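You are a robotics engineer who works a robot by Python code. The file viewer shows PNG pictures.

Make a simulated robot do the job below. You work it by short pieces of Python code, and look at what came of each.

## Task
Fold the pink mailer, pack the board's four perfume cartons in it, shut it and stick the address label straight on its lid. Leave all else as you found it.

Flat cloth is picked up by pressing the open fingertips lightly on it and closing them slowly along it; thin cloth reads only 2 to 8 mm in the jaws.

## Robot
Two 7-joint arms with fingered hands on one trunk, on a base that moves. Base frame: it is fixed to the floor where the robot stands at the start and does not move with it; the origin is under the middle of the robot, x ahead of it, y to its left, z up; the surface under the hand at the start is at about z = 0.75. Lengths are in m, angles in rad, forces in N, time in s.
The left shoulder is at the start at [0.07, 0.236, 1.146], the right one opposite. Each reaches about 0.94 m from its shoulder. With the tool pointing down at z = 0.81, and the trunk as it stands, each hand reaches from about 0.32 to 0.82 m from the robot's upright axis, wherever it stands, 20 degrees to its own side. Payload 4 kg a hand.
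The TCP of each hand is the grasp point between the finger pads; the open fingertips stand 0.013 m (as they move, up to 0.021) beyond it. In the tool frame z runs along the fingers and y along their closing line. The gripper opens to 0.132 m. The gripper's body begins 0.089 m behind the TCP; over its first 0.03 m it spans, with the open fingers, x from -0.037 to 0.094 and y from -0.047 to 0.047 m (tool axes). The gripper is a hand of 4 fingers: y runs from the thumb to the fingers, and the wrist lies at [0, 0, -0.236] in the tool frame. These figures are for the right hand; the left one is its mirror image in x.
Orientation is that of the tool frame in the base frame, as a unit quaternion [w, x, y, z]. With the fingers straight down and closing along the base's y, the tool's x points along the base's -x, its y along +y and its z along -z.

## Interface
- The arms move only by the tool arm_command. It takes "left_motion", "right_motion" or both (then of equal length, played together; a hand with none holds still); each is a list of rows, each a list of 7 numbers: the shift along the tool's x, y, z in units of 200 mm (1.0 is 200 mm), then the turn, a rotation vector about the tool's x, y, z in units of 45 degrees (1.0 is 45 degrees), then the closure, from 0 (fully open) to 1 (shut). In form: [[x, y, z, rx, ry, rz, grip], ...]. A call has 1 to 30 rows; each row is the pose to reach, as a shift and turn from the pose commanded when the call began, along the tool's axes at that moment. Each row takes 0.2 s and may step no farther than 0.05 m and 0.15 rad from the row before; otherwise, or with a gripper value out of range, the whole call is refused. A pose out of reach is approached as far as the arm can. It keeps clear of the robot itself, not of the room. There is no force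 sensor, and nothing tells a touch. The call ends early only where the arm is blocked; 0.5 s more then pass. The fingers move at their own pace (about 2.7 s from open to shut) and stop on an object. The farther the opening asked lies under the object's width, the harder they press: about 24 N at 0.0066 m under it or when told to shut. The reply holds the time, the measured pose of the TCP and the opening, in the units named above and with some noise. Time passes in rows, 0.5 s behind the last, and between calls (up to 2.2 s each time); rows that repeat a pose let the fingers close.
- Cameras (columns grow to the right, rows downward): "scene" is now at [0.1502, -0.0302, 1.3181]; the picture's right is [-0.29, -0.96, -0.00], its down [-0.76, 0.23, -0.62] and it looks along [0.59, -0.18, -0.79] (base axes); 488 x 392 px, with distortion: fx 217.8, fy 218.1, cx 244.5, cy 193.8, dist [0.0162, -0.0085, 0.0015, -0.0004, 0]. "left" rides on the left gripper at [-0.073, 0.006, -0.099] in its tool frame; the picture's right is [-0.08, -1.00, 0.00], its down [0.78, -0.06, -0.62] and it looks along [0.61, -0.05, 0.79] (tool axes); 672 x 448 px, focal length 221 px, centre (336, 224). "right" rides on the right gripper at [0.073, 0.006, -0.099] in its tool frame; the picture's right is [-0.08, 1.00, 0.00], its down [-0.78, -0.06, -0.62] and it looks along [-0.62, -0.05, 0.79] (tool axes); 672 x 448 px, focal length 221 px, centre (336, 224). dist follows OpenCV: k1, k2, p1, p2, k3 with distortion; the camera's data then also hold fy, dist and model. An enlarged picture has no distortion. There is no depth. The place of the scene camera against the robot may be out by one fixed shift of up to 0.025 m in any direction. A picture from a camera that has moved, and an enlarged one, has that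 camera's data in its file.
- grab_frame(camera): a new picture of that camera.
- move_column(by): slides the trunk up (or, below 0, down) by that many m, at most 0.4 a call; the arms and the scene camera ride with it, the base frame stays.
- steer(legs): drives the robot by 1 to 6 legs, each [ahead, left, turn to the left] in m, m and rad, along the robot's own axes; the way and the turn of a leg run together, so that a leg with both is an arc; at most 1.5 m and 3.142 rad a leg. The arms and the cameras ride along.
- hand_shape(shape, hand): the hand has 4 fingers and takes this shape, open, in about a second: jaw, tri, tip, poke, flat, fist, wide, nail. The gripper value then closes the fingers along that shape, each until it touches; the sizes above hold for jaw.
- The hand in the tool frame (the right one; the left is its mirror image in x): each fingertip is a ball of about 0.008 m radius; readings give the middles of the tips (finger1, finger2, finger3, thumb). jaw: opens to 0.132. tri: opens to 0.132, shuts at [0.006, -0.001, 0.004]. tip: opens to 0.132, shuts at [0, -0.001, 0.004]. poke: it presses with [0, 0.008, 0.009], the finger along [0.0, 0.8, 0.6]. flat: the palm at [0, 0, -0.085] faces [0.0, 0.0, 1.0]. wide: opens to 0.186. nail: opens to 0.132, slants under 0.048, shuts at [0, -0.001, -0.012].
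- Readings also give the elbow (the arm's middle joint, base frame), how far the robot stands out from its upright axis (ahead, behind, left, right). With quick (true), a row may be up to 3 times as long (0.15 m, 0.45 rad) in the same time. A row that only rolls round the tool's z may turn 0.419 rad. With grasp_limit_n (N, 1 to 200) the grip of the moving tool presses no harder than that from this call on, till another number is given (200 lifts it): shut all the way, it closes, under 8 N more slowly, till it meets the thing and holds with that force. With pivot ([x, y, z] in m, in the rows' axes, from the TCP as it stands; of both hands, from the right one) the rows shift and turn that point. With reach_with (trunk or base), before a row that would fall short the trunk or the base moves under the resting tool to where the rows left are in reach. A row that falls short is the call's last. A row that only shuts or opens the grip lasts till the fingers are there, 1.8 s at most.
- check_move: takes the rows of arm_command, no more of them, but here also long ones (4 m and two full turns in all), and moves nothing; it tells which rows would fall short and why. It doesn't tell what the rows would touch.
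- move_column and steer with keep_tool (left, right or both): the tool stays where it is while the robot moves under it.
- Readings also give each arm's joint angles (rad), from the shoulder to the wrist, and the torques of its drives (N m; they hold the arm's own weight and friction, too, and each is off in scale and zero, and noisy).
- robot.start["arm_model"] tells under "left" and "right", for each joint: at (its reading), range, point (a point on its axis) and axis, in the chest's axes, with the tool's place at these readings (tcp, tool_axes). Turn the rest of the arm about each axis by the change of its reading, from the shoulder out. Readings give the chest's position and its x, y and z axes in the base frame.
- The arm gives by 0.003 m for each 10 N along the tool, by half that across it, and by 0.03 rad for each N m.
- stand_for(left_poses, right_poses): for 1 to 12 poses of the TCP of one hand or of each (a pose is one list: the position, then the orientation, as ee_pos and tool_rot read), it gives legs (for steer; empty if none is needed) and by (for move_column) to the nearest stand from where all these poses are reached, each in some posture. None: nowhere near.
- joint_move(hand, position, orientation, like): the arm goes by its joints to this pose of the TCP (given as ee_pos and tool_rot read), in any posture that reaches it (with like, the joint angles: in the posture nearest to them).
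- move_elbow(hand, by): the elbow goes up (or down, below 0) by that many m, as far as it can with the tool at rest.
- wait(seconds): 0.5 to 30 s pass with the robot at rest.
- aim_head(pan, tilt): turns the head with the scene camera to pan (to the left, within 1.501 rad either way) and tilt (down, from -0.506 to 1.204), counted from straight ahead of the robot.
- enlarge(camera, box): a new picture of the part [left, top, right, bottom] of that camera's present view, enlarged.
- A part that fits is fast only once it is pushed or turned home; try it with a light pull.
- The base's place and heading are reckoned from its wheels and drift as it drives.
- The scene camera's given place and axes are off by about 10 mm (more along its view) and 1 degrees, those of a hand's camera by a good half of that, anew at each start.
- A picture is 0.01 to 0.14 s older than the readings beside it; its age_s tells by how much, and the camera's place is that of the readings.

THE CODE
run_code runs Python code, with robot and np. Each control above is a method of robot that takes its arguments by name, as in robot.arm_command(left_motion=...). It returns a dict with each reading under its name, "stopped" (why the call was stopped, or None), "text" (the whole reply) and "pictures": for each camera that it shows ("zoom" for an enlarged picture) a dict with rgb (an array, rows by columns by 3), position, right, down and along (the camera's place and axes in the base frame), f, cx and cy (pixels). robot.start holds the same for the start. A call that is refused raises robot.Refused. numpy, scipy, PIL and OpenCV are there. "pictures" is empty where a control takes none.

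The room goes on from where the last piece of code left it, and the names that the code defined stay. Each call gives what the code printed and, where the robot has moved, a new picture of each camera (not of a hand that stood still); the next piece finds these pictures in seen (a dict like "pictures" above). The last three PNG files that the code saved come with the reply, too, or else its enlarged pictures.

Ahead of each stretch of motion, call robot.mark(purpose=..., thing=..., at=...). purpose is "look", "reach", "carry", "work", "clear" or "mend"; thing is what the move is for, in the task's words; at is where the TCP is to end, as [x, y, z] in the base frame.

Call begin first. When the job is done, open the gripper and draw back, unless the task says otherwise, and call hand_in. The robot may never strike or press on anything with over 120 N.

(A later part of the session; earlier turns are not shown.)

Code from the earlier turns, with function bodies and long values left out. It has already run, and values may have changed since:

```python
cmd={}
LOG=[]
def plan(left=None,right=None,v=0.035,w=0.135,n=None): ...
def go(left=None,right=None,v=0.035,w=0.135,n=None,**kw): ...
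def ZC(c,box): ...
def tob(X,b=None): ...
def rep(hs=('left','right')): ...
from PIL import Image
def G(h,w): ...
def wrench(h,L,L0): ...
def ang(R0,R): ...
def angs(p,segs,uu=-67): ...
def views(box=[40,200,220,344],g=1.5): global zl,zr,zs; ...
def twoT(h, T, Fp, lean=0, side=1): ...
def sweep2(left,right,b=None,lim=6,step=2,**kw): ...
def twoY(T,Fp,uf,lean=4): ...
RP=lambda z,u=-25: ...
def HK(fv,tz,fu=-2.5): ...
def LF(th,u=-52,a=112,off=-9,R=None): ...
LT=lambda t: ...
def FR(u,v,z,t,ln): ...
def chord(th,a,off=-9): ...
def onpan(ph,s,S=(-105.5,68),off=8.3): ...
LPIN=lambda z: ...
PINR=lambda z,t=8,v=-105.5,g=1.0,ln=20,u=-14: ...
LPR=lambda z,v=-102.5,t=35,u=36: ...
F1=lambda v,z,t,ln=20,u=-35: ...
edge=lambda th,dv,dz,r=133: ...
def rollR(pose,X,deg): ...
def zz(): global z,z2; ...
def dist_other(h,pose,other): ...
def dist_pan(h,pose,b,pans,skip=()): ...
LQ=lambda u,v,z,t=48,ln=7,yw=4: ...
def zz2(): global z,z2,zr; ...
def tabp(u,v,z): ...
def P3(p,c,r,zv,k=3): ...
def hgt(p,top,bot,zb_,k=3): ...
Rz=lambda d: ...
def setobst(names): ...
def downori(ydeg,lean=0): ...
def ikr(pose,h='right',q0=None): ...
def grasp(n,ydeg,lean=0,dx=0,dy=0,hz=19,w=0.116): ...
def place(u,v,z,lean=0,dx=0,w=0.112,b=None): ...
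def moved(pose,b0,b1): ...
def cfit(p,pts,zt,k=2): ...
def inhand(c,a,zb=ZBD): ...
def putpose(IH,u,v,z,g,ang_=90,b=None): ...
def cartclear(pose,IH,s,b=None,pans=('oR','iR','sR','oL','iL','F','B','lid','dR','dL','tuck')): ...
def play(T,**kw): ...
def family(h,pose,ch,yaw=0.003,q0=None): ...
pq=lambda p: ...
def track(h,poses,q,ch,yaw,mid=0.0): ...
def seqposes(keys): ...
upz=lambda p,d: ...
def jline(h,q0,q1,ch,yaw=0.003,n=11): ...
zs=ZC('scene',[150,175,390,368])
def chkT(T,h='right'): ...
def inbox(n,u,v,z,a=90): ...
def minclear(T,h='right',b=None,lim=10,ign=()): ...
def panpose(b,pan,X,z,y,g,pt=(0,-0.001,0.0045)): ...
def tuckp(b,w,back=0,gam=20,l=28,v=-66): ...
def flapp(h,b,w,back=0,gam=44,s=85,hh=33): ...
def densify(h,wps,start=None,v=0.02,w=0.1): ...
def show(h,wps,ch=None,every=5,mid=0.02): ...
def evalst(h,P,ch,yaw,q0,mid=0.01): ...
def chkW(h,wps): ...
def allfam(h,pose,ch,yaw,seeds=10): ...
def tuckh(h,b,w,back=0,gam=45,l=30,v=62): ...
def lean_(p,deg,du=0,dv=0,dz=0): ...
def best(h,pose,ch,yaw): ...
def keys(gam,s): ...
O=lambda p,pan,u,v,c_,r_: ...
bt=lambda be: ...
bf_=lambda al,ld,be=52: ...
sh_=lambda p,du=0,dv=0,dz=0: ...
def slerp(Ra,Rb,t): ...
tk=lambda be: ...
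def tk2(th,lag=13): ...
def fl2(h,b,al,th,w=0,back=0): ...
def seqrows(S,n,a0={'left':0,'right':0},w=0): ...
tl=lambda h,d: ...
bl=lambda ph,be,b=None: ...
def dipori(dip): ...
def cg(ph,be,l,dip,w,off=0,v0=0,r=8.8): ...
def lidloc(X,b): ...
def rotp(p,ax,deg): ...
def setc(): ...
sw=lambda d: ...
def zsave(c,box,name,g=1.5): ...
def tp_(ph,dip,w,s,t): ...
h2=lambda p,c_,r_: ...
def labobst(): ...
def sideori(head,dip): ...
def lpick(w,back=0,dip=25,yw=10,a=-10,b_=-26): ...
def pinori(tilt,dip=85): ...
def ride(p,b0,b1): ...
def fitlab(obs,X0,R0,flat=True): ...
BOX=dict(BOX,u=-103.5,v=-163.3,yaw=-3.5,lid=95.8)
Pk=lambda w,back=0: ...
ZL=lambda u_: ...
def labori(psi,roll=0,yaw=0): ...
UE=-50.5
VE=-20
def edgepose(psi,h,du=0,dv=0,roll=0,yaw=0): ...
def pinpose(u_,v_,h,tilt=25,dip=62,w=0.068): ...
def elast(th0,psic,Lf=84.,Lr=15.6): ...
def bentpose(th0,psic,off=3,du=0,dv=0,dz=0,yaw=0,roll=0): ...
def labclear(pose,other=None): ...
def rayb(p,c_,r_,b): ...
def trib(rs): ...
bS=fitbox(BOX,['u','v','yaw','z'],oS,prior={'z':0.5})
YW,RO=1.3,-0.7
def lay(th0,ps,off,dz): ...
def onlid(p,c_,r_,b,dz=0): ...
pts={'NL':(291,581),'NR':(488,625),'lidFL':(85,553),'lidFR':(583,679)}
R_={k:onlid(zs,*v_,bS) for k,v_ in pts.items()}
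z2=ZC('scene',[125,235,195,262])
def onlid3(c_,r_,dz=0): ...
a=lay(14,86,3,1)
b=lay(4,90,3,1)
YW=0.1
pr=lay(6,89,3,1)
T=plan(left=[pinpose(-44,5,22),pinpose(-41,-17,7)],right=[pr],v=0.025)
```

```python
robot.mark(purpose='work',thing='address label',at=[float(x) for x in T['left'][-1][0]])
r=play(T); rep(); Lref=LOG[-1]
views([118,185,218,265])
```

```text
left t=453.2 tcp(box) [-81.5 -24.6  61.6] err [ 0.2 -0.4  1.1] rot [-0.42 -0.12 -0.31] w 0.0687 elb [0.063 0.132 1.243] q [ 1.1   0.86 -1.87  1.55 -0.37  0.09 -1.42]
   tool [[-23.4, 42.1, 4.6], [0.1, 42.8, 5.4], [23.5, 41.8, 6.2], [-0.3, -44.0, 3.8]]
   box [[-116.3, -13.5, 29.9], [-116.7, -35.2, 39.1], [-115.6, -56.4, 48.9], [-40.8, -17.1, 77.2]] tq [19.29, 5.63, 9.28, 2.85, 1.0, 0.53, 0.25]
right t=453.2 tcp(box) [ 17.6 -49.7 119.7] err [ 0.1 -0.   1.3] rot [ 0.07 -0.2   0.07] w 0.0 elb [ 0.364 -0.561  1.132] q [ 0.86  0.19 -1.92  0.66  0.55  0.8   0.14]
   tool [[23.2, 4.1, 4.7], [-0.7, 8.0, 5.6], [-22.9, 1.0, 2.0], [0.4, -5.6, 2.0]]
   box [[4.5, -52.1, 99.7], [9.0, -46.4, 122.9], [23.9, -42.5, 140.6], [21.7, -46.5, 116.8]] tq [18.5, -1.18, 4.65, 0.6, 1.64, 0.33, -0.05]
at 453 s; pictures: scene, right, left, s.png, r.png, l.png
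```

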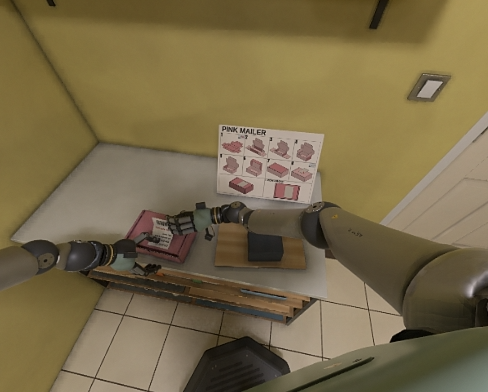

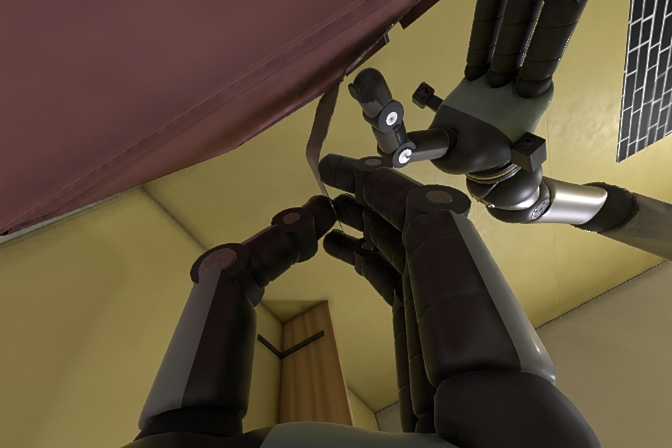

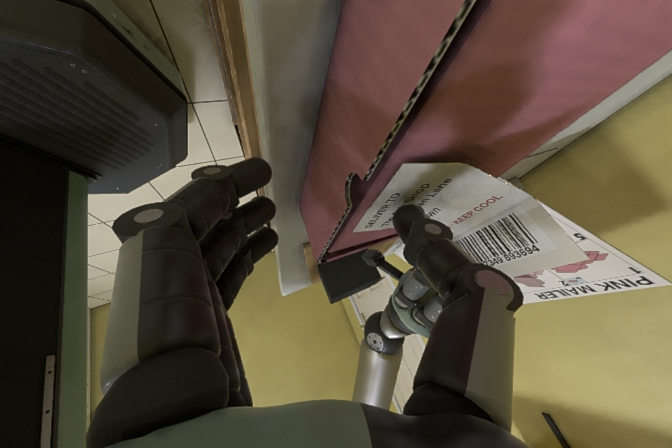

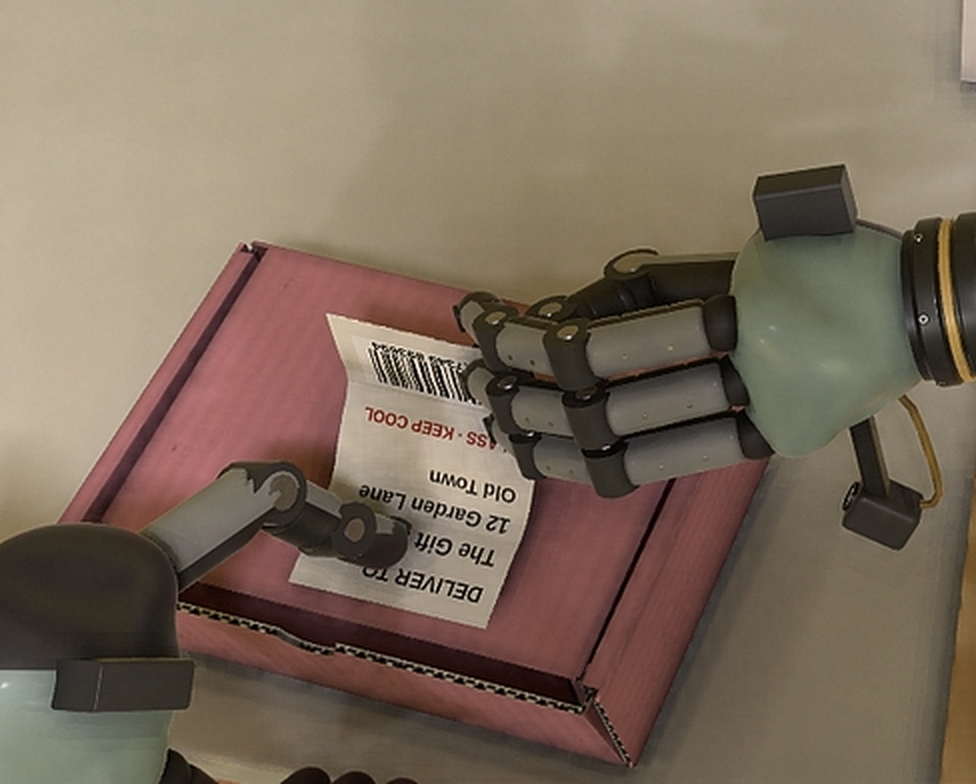

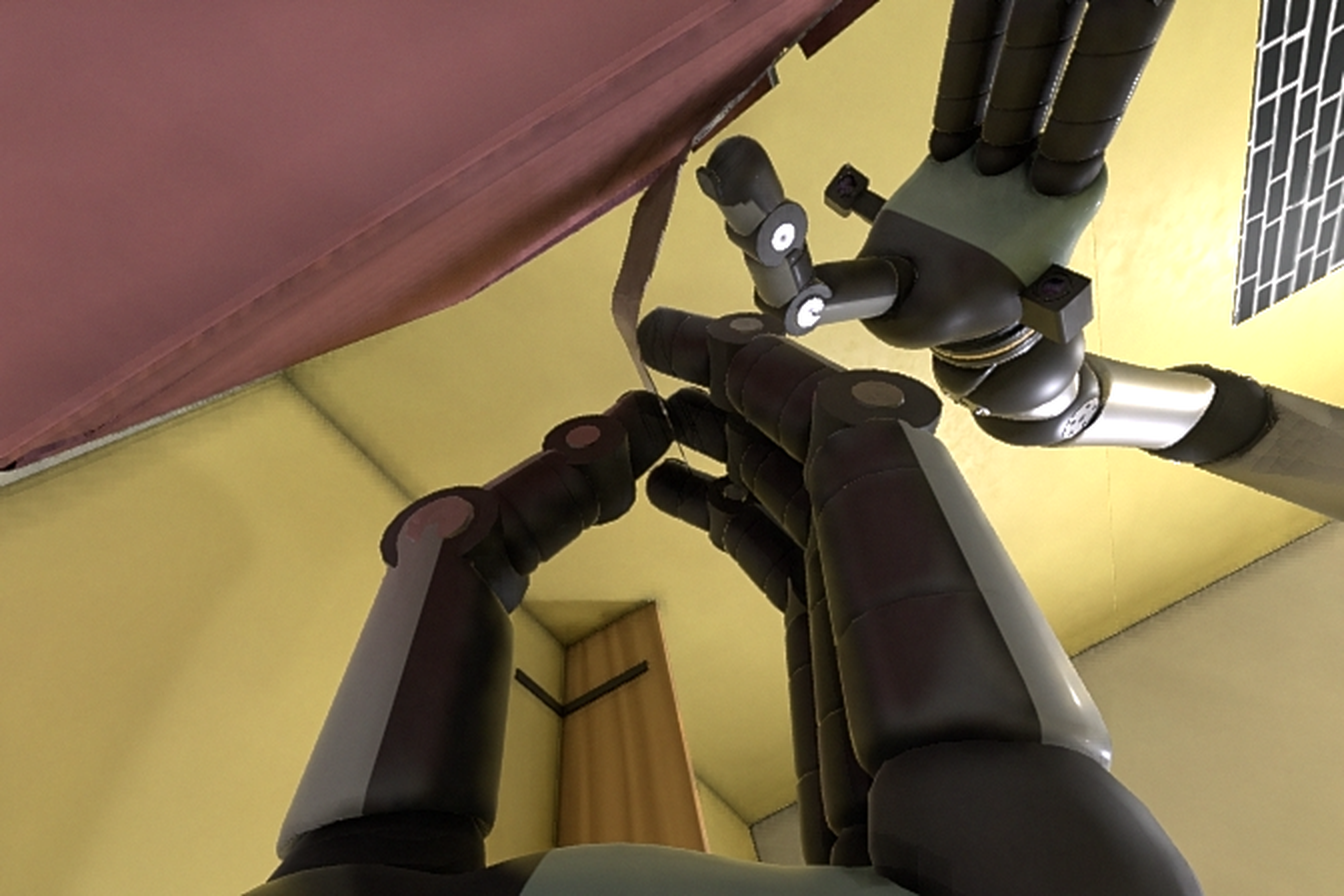

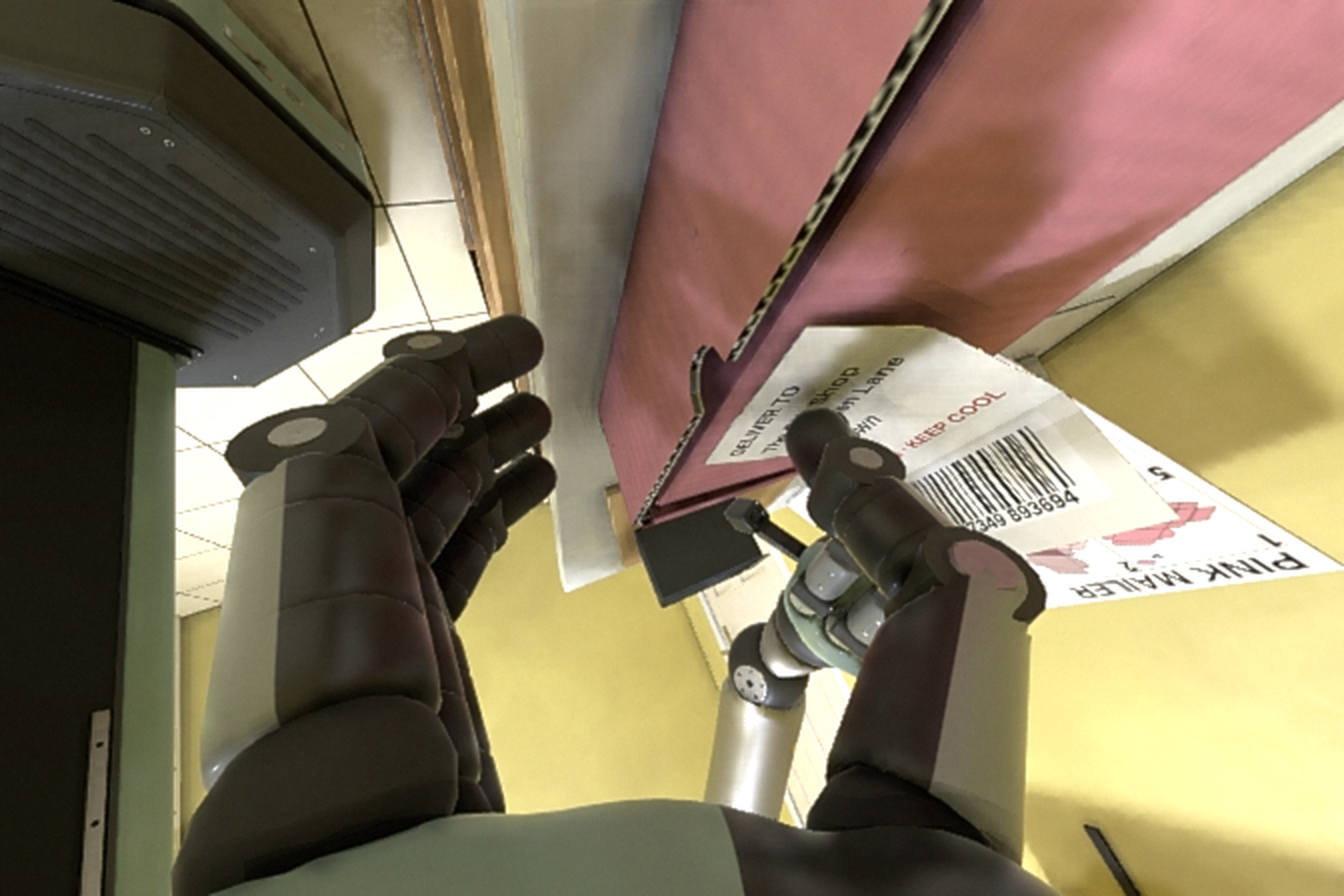

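```python
a,b=onlid(zs,288,581,bS),onlid(zs,487,627,bS); d=b-a; print(a,b,np.degrees(np.arctan2(d[0],-d[1])))
for dz in (0,3,6): print(dz,onlid(zs,331,487,bS,dz) ,onlid(zs,525,535,bS,dz))
p1=pinpose(-41,-17,-2.5)
robot.mark(purpose='work',thing='address label',at=[float(x) for x in p1[0]])
r=go(left=[p1],n=3); rep(); print(wrench('left',LOG[-1],Lref)[2], wrench('right',LOG[-1],Lref)[2])
views([118,185,218,265])
```

```text
[-53.5  20.   58.6] [-51.7 -57.4  58.6] 1.3322198538696366
0 [-15.9  23.1  59.8] [-15.8 -55.1  59.8]
3 [-17.1  21.4  62.8] [-17.  -56.5  62.8]
6 [-18.3  19.7  65.7] [-18.2 -57.8  65.8]
left t=454.4 tcp(box) [-80.8 -24.9  52.3] err [ 0.9 -0.7  1.3] rot [-0.42 -0.15 -0.39] w 0.069 elb [0.065 0.131 1.238] q [ 1.08  0.85 -1.87  1.52 -0.35  0.1  -1.43]
   tool [[-23.4, 42.1, 4.6], [0.1, 42.8, 5.4], [23.5, 41.8, 6.2], [-0.3, -45.0, 4.1]]
   box [[-115.6, -13.7, 20.6], [-116.1, -35.4, 29.8], [-115.0, -56.6, 39.6], [-39.1, -17.4, 68.1]] tq [16.93, 6.4, 8.44, 2.59, 0.56, 0.09, 0.24]
right t=454.4 tcp(box) [ 17.1 -49.7 119.4] err [-0.4  0.   1. ] rot [ 0.21 -0.16  0.15] w 0.0 elb [ 0.364 -0.561  1.132] q [ 0.86  0.19 -1.92  0.66  0.55  0.8   0.14]
   tool [[23.2, 4.1, 4.7], [-0.7, 8.0, 5.6], [-22.9, 1.0, 2.0], [0.4, -5.6, 2.0]]
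   box [[4.0, -52.1, 99.4], [8.5, -46.4, 122.6], [23.4, -42.5, 140.3], [21.2, -46.4, 116.5]] tq [19.12, -0.98, 4.96, 0.33, 1.94, 0.22, -0.03]
[-0.  -0.2  3.3] [-0.7  0.1 -0.9]
at 454 s; pictures: scene, left, s.png, r.png, l.png
```

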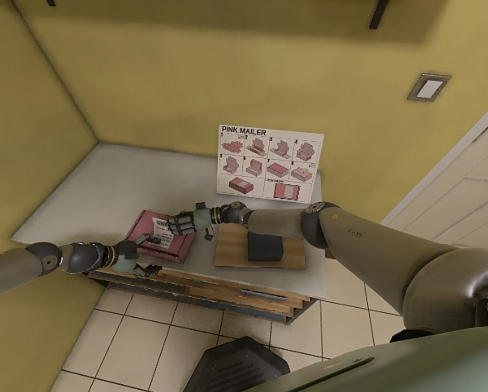

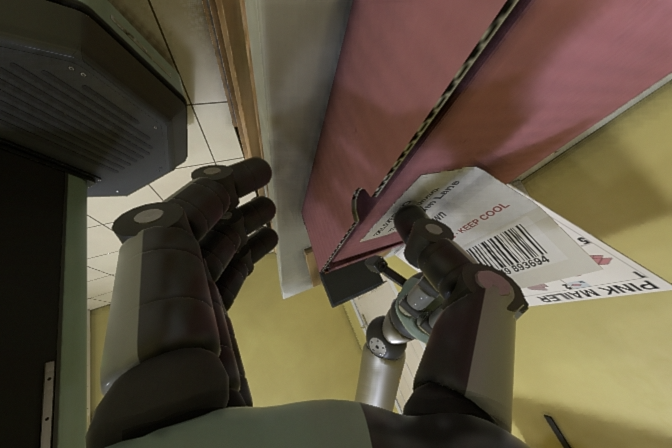

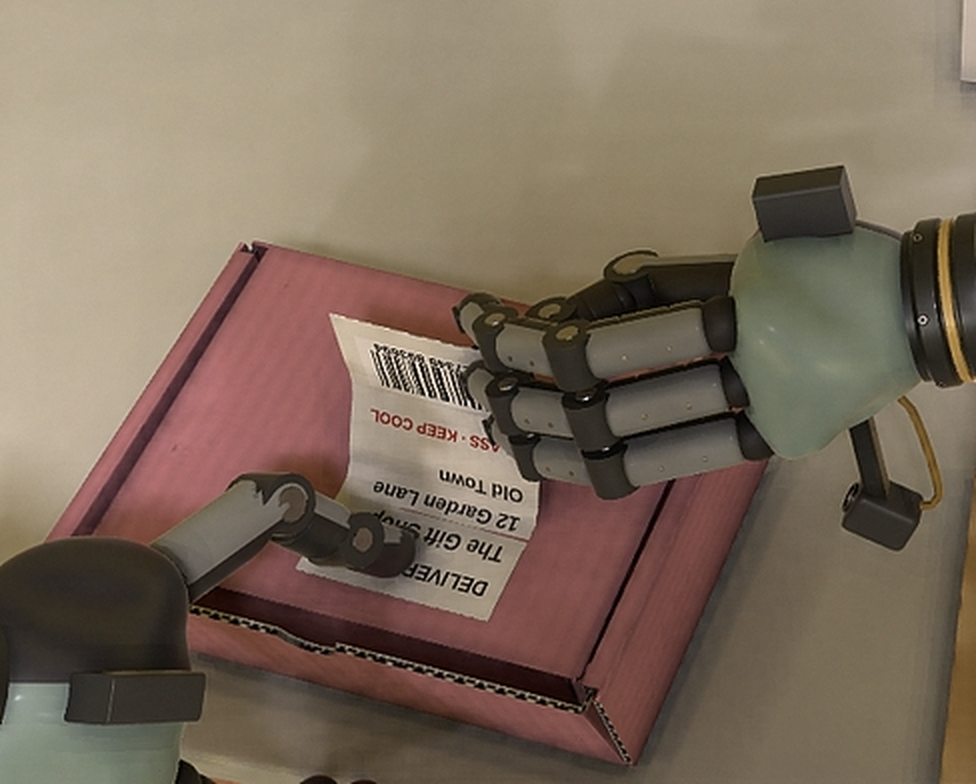

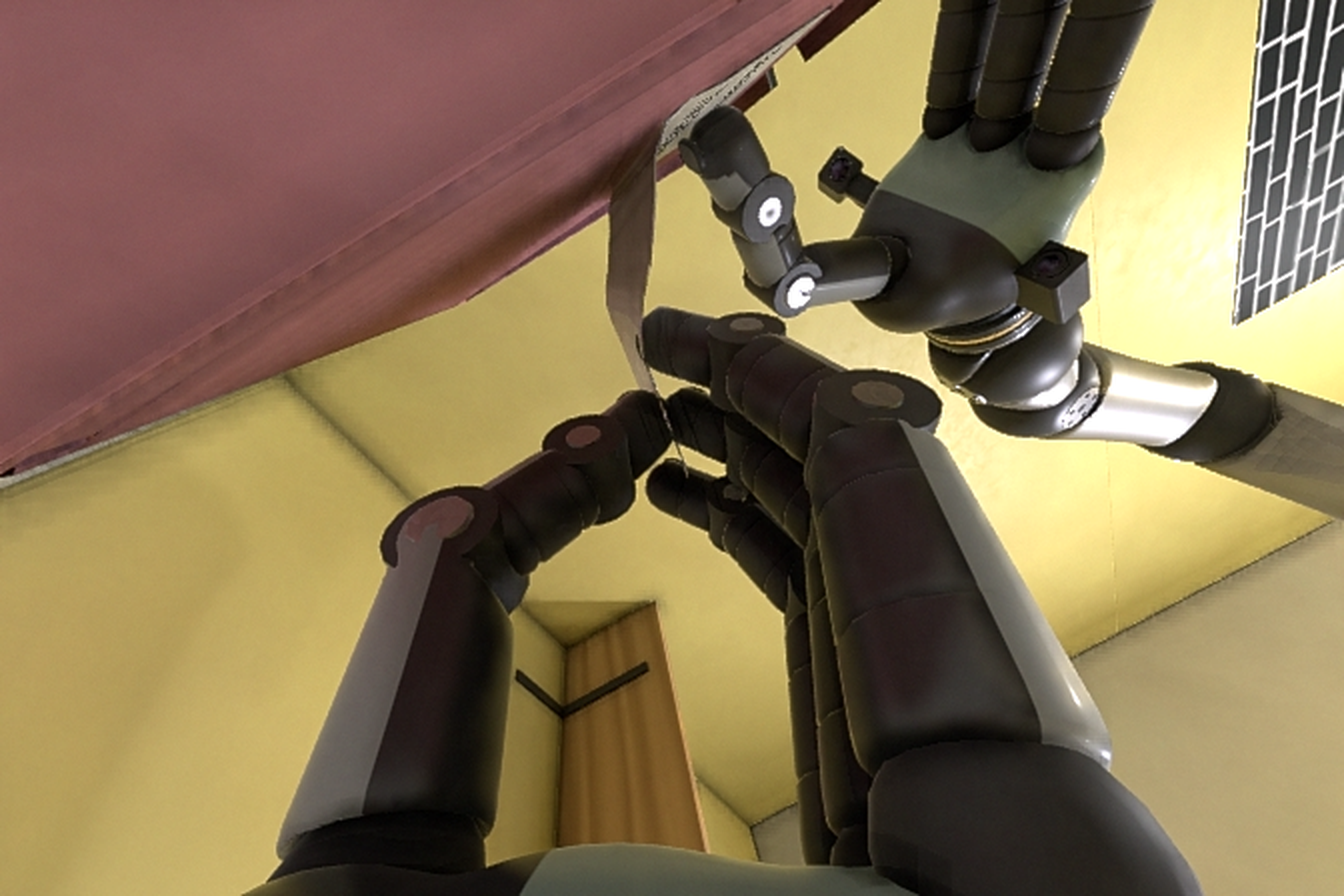

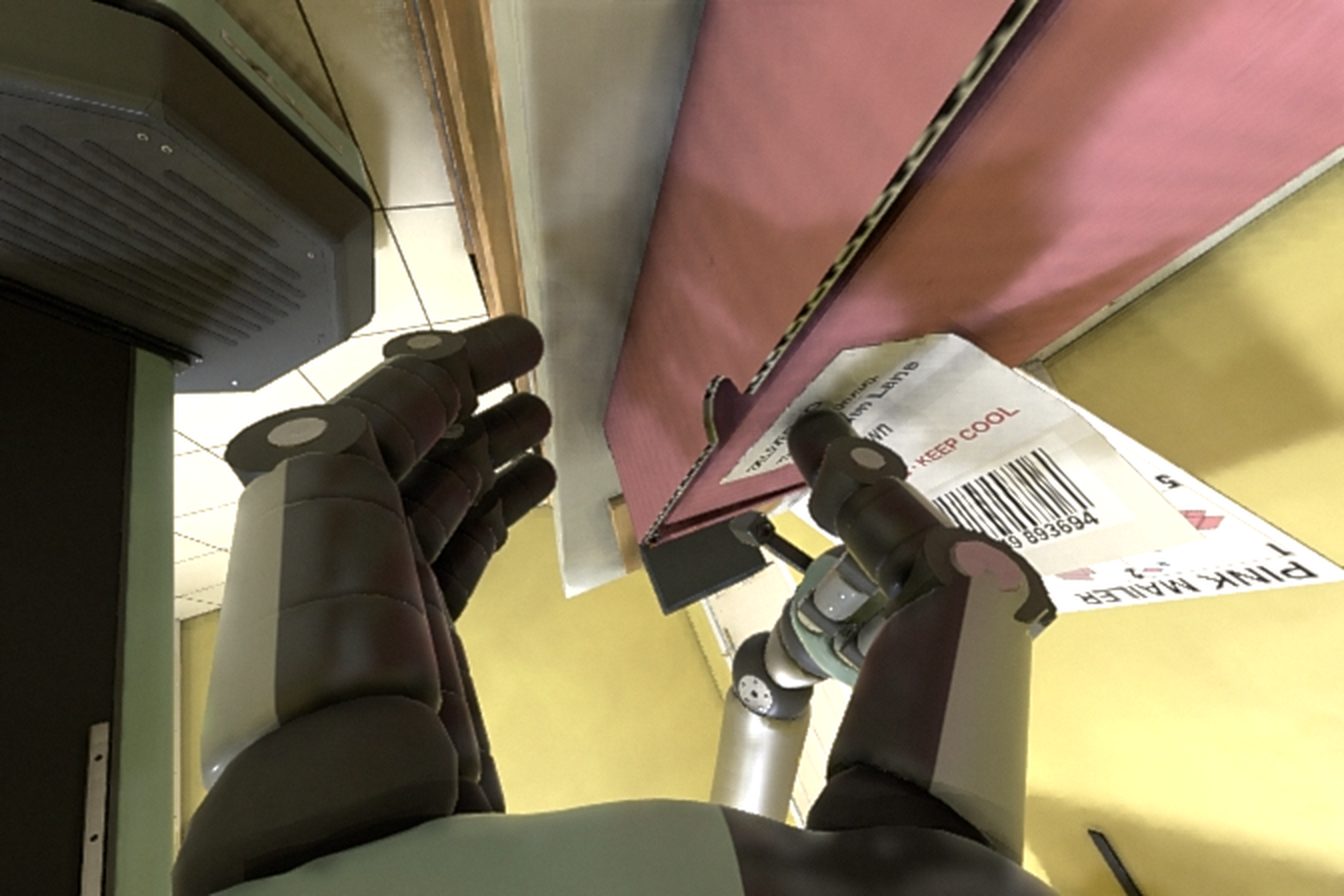

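```python
z2=ZC('scene',[140,228,185,264]); 
Image.fromarray(np.clip(z2['rgb']*1.5,0,255).astype(np.uint8)).resize((z2['rgb'].shape[1]*3,z2['rgb'].shape[0]*3),Image.LANCZOS).save('a.png')
zsave('left',[340,150,500,257],'b.png',1.5)
zsave('right',[290,0,450,107],'c.png',2.0)
```

```text
at 454 s; pictures: a.png, b.png, c.png
```

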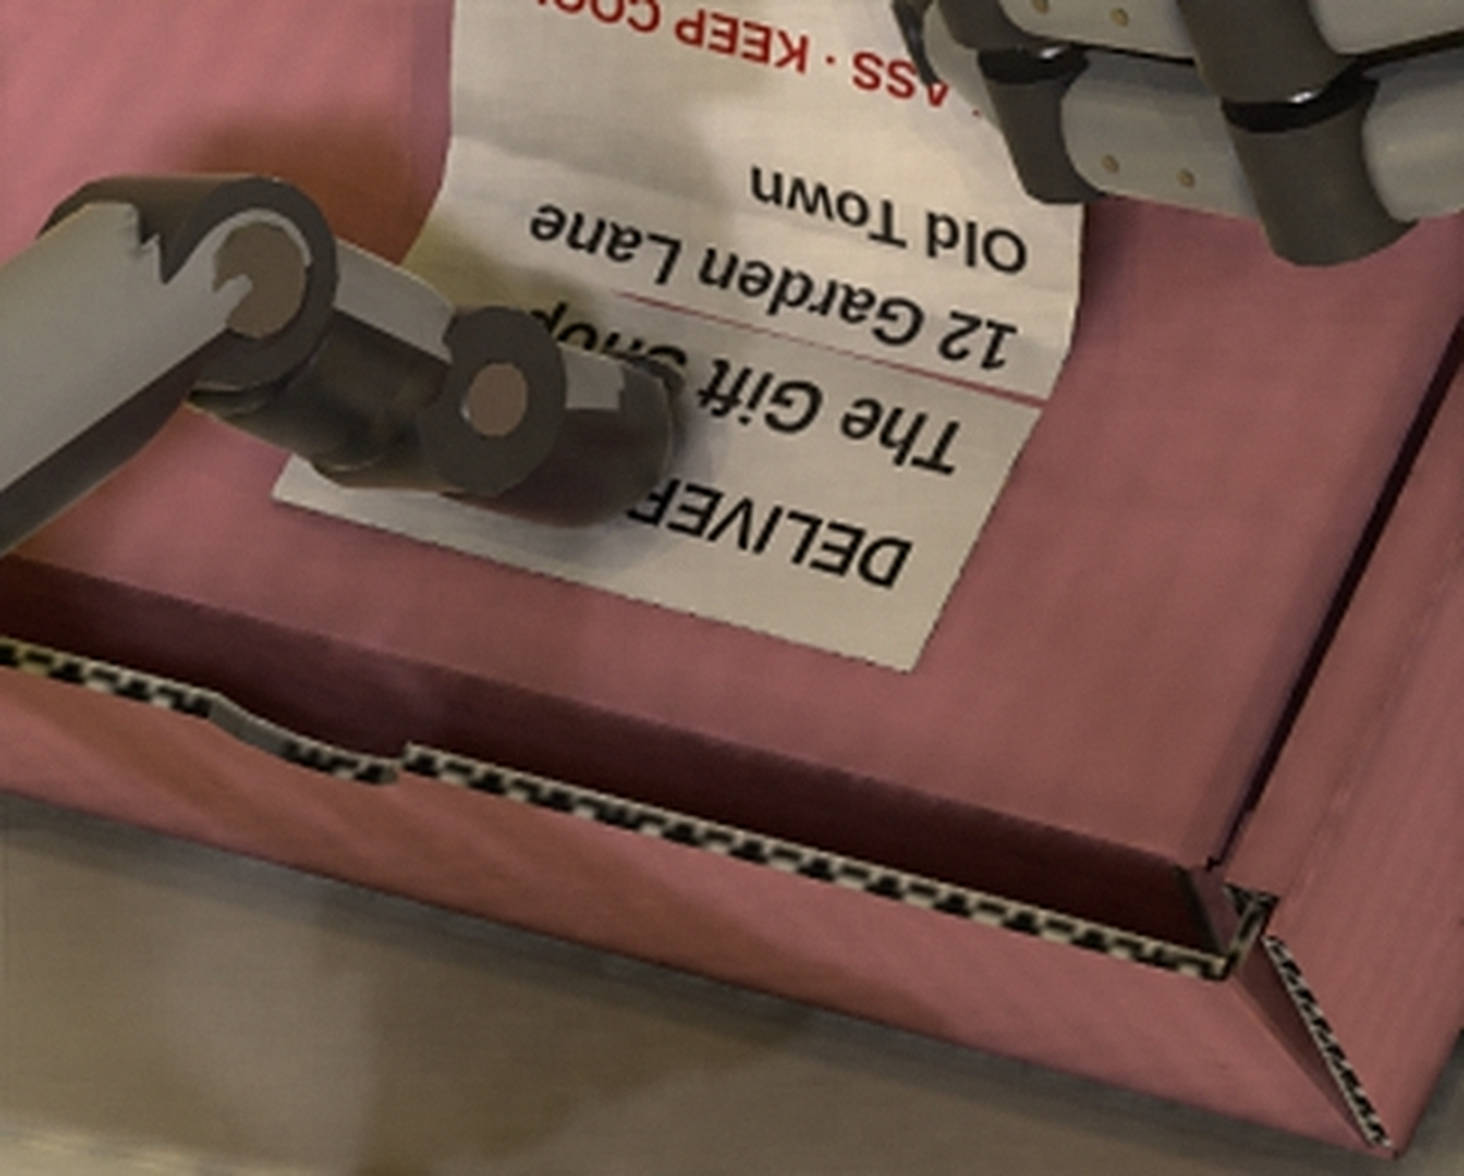

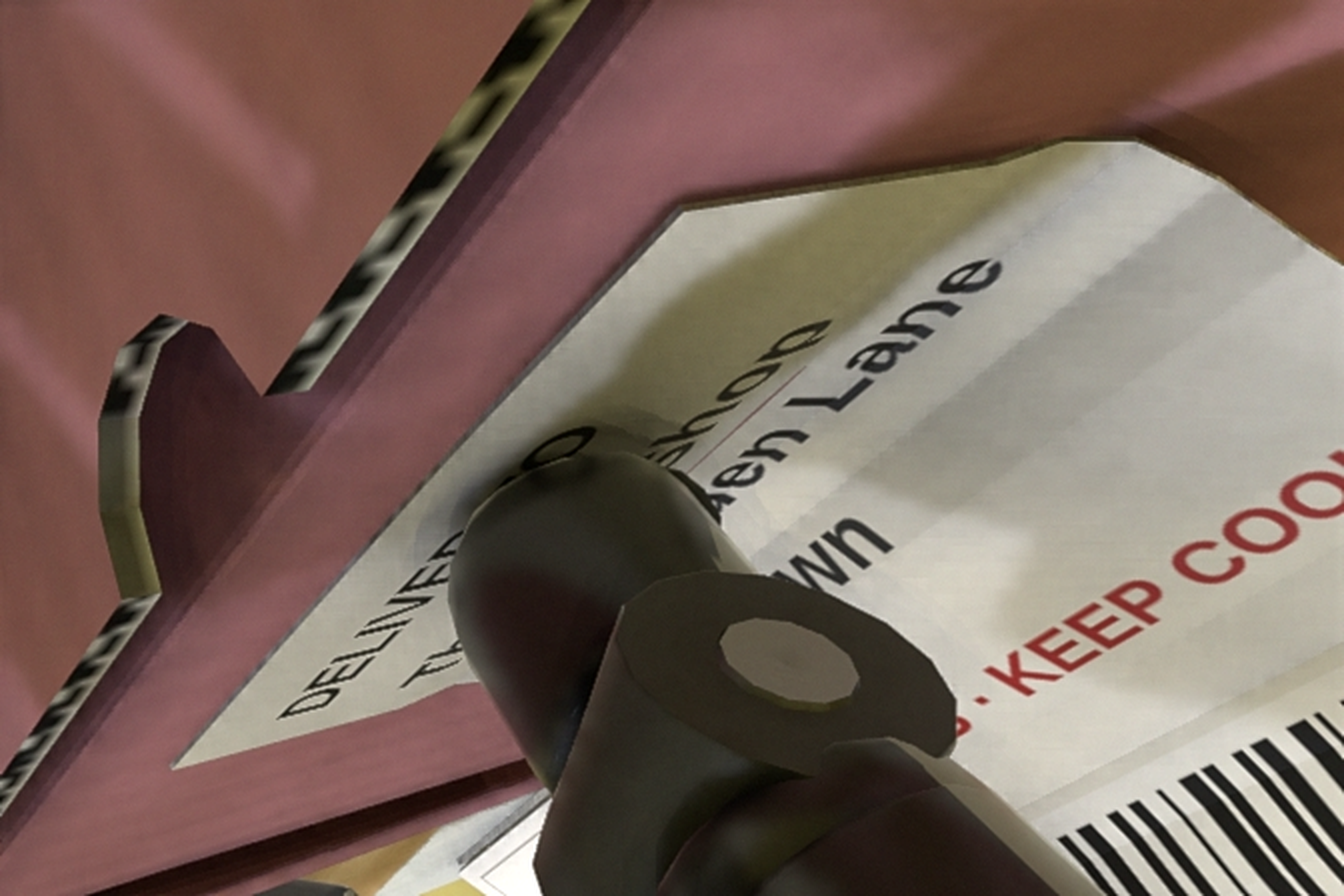

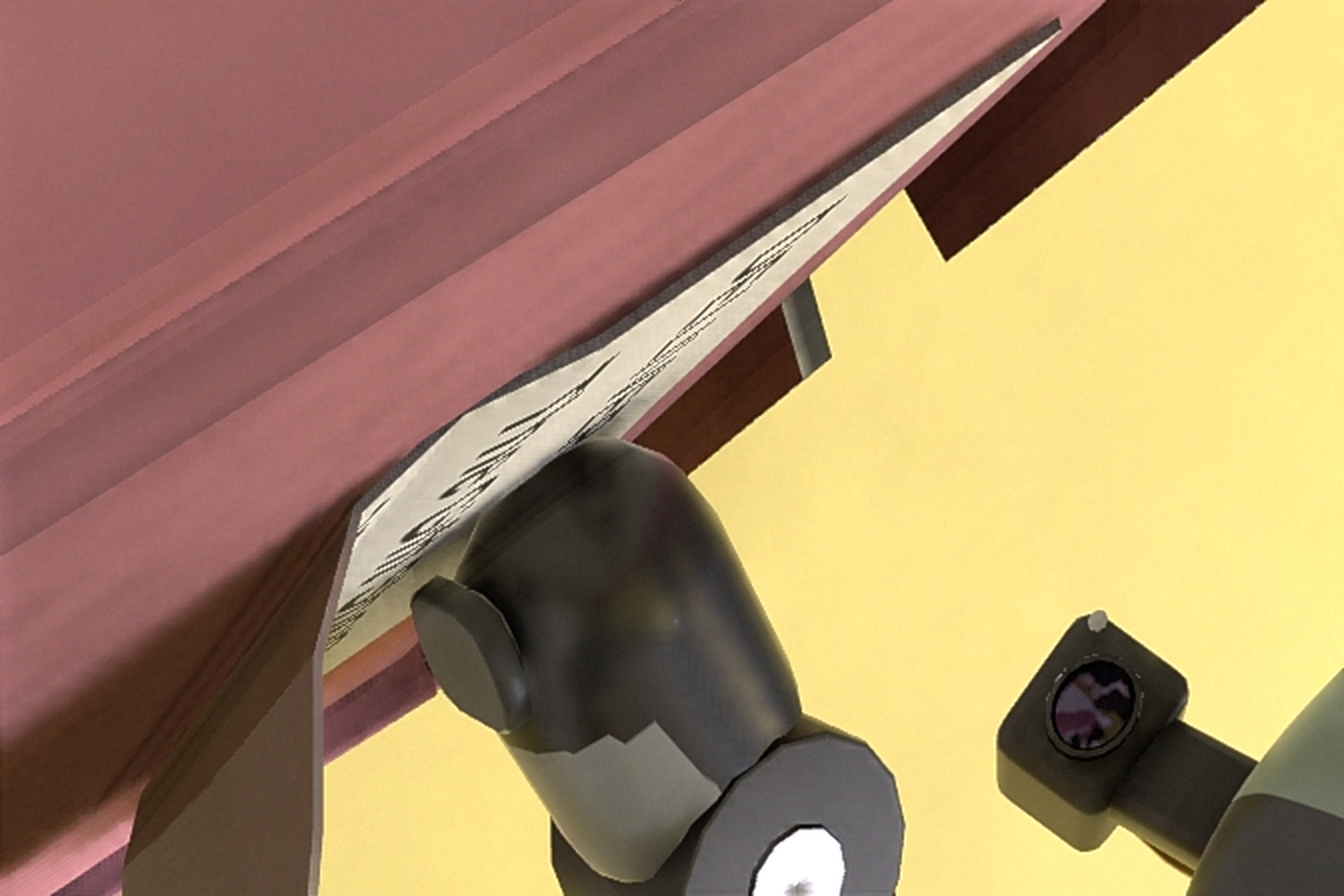

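```python
p1=pinpose(-42,-17,-6)
robot.mark(purpose='work',thing='address label',at=[float(x) for x in p1[0]])
r=go(left=[p1],n=2); rep(); print(wrench('left',LOG[-1],Lref)[2], wrench('right',LOG[-1],Lref)[2])
views([118,185,218,265])
```

```text
left t=455.3 tcp(box) [-80.9 -24.3  50.9] err [ 1.8 -0.2  3.5] rot [-0.39 -0.96 -0.2 ] w 0.0702 elb [0.064 0.129 1.239] q [ 1.07  0.85 -1.87  1.52 -0.33  0.1  -1.44]
   tool [[-23.4, 42.1, 4.6], [0.1, 42.8, 5.4], [23.5, 41.8, 6.2], [0.3, -45.7, 4.5]]
   box [[-115.3, -13.2, 18.8], [-115.8, -34.9, 27.9], [-114.8, -56.1, 37.7], [-38.7, -17.2, 67.6]] tq [15.15, 6.72, 6.6, 1.79, -0.11, -0.33, 0.35]
right t=455.3 tcp(box) [ 17.5 -49.5 117.8] err [-0.1  0.2 -0.6] rot [ 0.21 -0.16  0.15] w 0.0 elb [ 0.361 -0.556  1.134] q [ 0.86  0.19 -1.92  0.66  0.55  0.8   0.14]
   tool [[23.2, 4.1, 4.7], [-0.2, 7.6, 4.8], [-22.3, 0.1, 2.6], [0.4, -5.6, 2.0]]
   box [[4.3, -51.9, 97.8], [9.3, -47.0, 120.5], [24.2, -41.7, 137.7], [21.6, -46.3, 114.9]] tq [19.71, -1.01, 5.29, 0.08, 2.03, 0.2, -0.02]
[ 0.1 -0.4  7.6] [-1.1 -0.  -1.3]
at 455 s; pictures: scene, s.png, r.png, l.png
```

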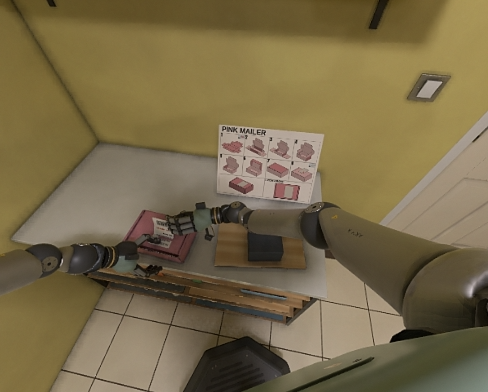

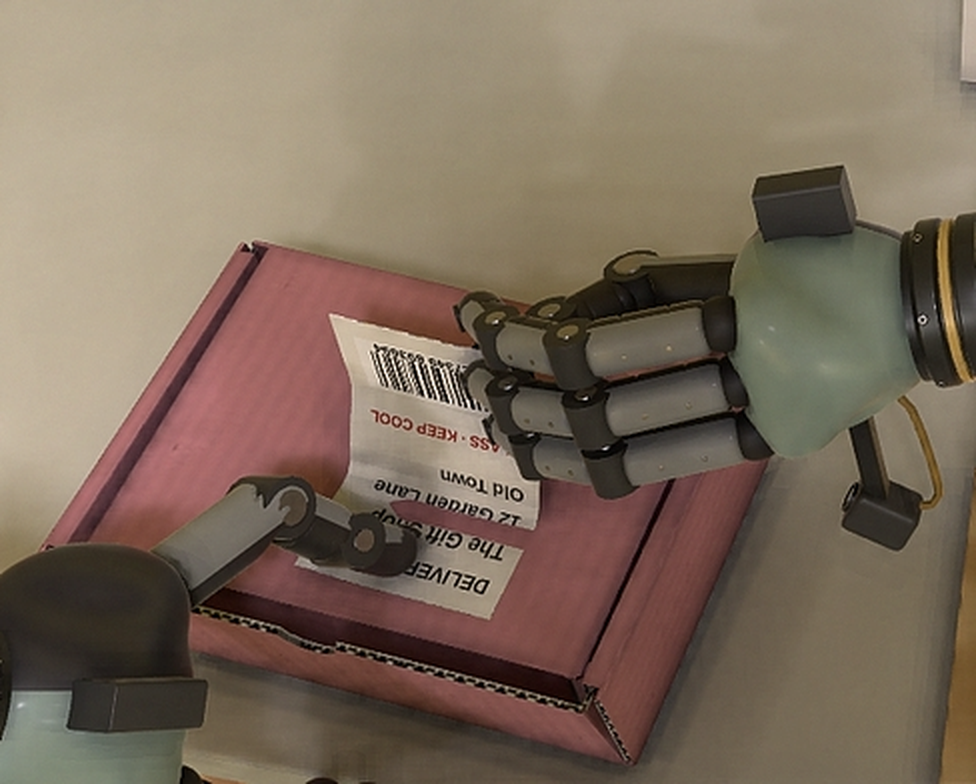

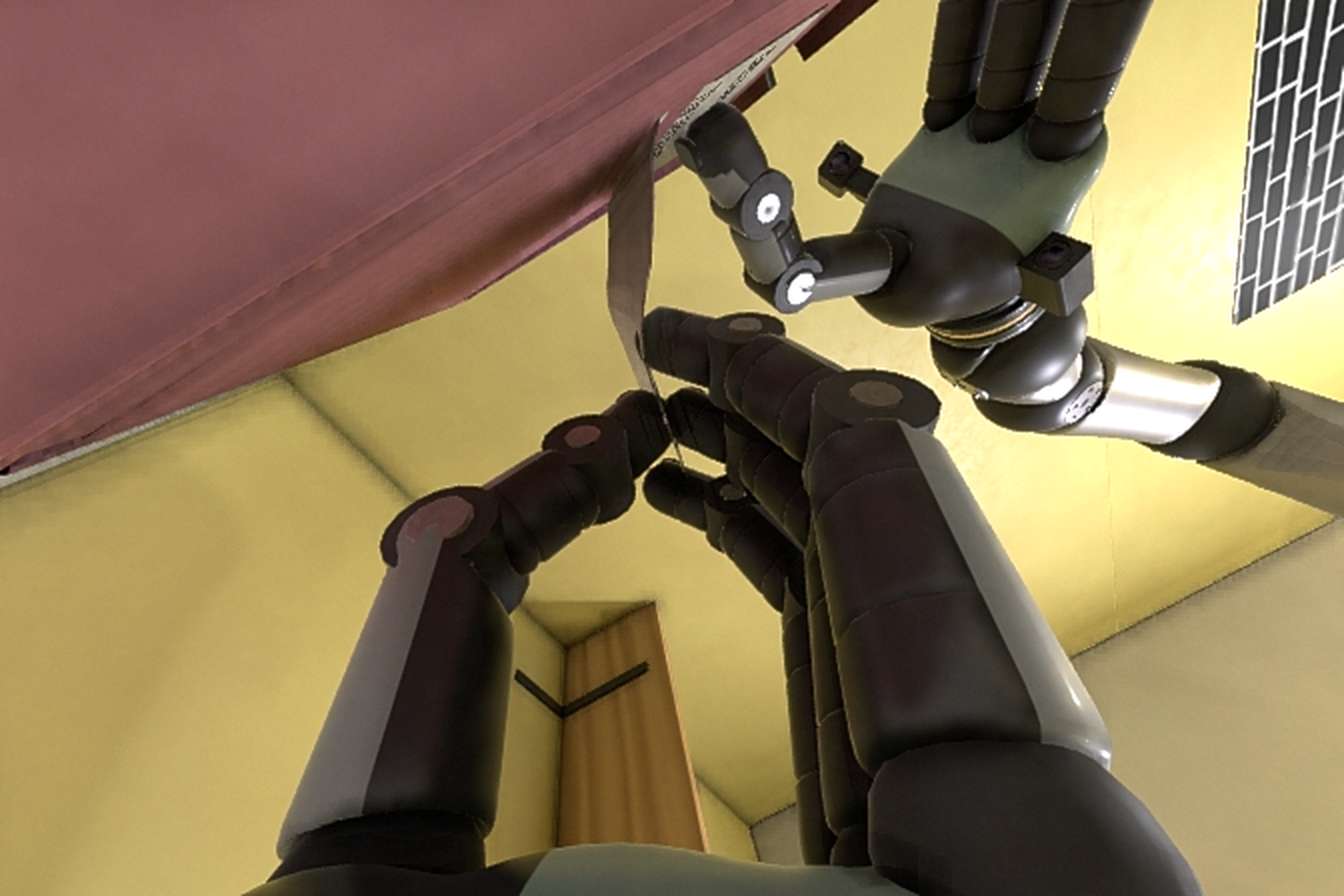

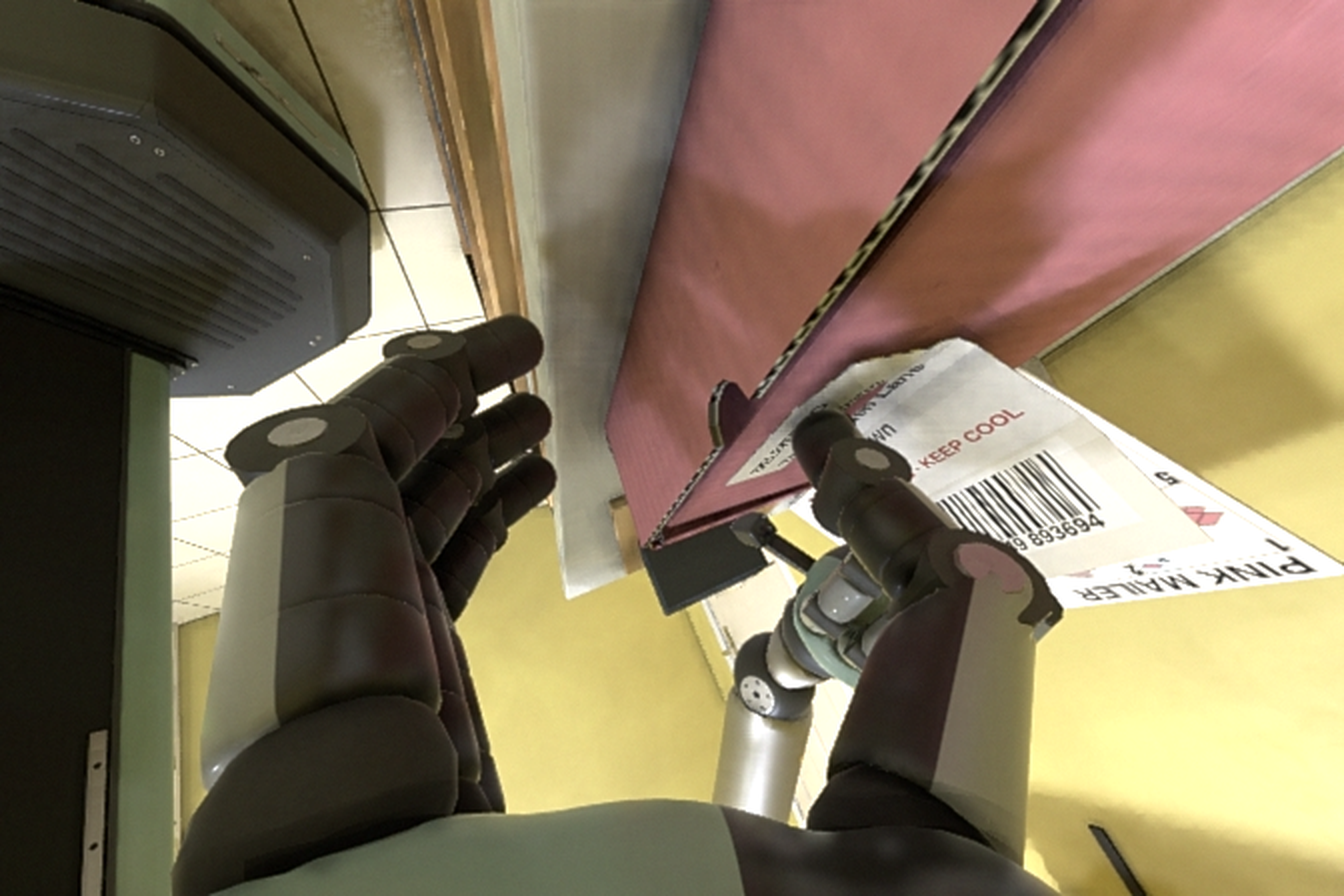

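```python
c0=cmd['right']
q1=sh_((c0[0],c0[1],G('right',0.026)),du=4,dv=-9,dz=1)
T=plan(right=[q1],n=3)
minclear(T['right'],'right',lim=20); print([dist_other('left',cmd['left'],b) for b in T['right']])
robot.mark(purpose='clear',thing='address label',at=[float(x) for x in q1[0]])
r=play(T); rep(); print(wrench('left',LOG[-1],Lref)[2], wrench('right',LOG[-1],Lref)[2])
views([118,185,218,265])
```

```text
[(np.float64(48.009248548595764), 'thd', 'f1T'), (np.float64(50.14775764169973), 'thd', 'f1T'), (np.float64(52.61256520143705), 'thd', 'f1T'), (np.float64(53.9570266121041), 'thd', 'f1T')]
left t=456.6 tcp(box) [-80.3 -24.8  51.1] err [ 2.4 -0.7  3.7] rot [-0.31 -1.03 -0.51] w 0.0689 elb [0.064 0.129 1.239] q [ 1.07  0.85 -1.87  1.52 -0.33  0.1  -1.44]
   tool [[-23.4, 42.1, 4.6], [0.1, 42.8, 5.4], [23.5, 41.8, 6.2], [0.6, -44.0, 3.7]]
   box [[-114.6, -13.5, 18.9], [-115.2, -35.2, 28.0], [-114.4, -56.5, 37.8], [-40.0, -18.3, 67.8]] tq [15.3, 7.07, 5.64, 0.46, -0.75, -0.7, 0.47]
right t=456.6 tcp(box) [ 20.3 -58.  119.6] err [-1.2  0.8  0.2] rot [ 0.21 -0.04  0.26] w 0.0262 elb [ 0.365 -0.567  1.134] q [ 0.87  0.22 -1.92  0.69  0.55  0.8   0.14]
   tool [[22.7, 18.8, 5.9], [0.3, 19.8, 4.7], [-22.7, 16.8, 4.6], [-0.3, -22.6, 2.7]]
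   box [[-6.0, -63.1, 105.9], [1.3, -59.0, 126.8], [11.9, -52.6, 146.4], [39.2, -49.3, 110.4]] tq [21.03, 1.06, 6.36, -0.77, 2.5, -0.08, -0.04]
[ 0.8 -1.8  9.3] [-3.4  1.9 -3.3]
at 457 s; pictures: scene, right, s.png, r.png, l.png
```

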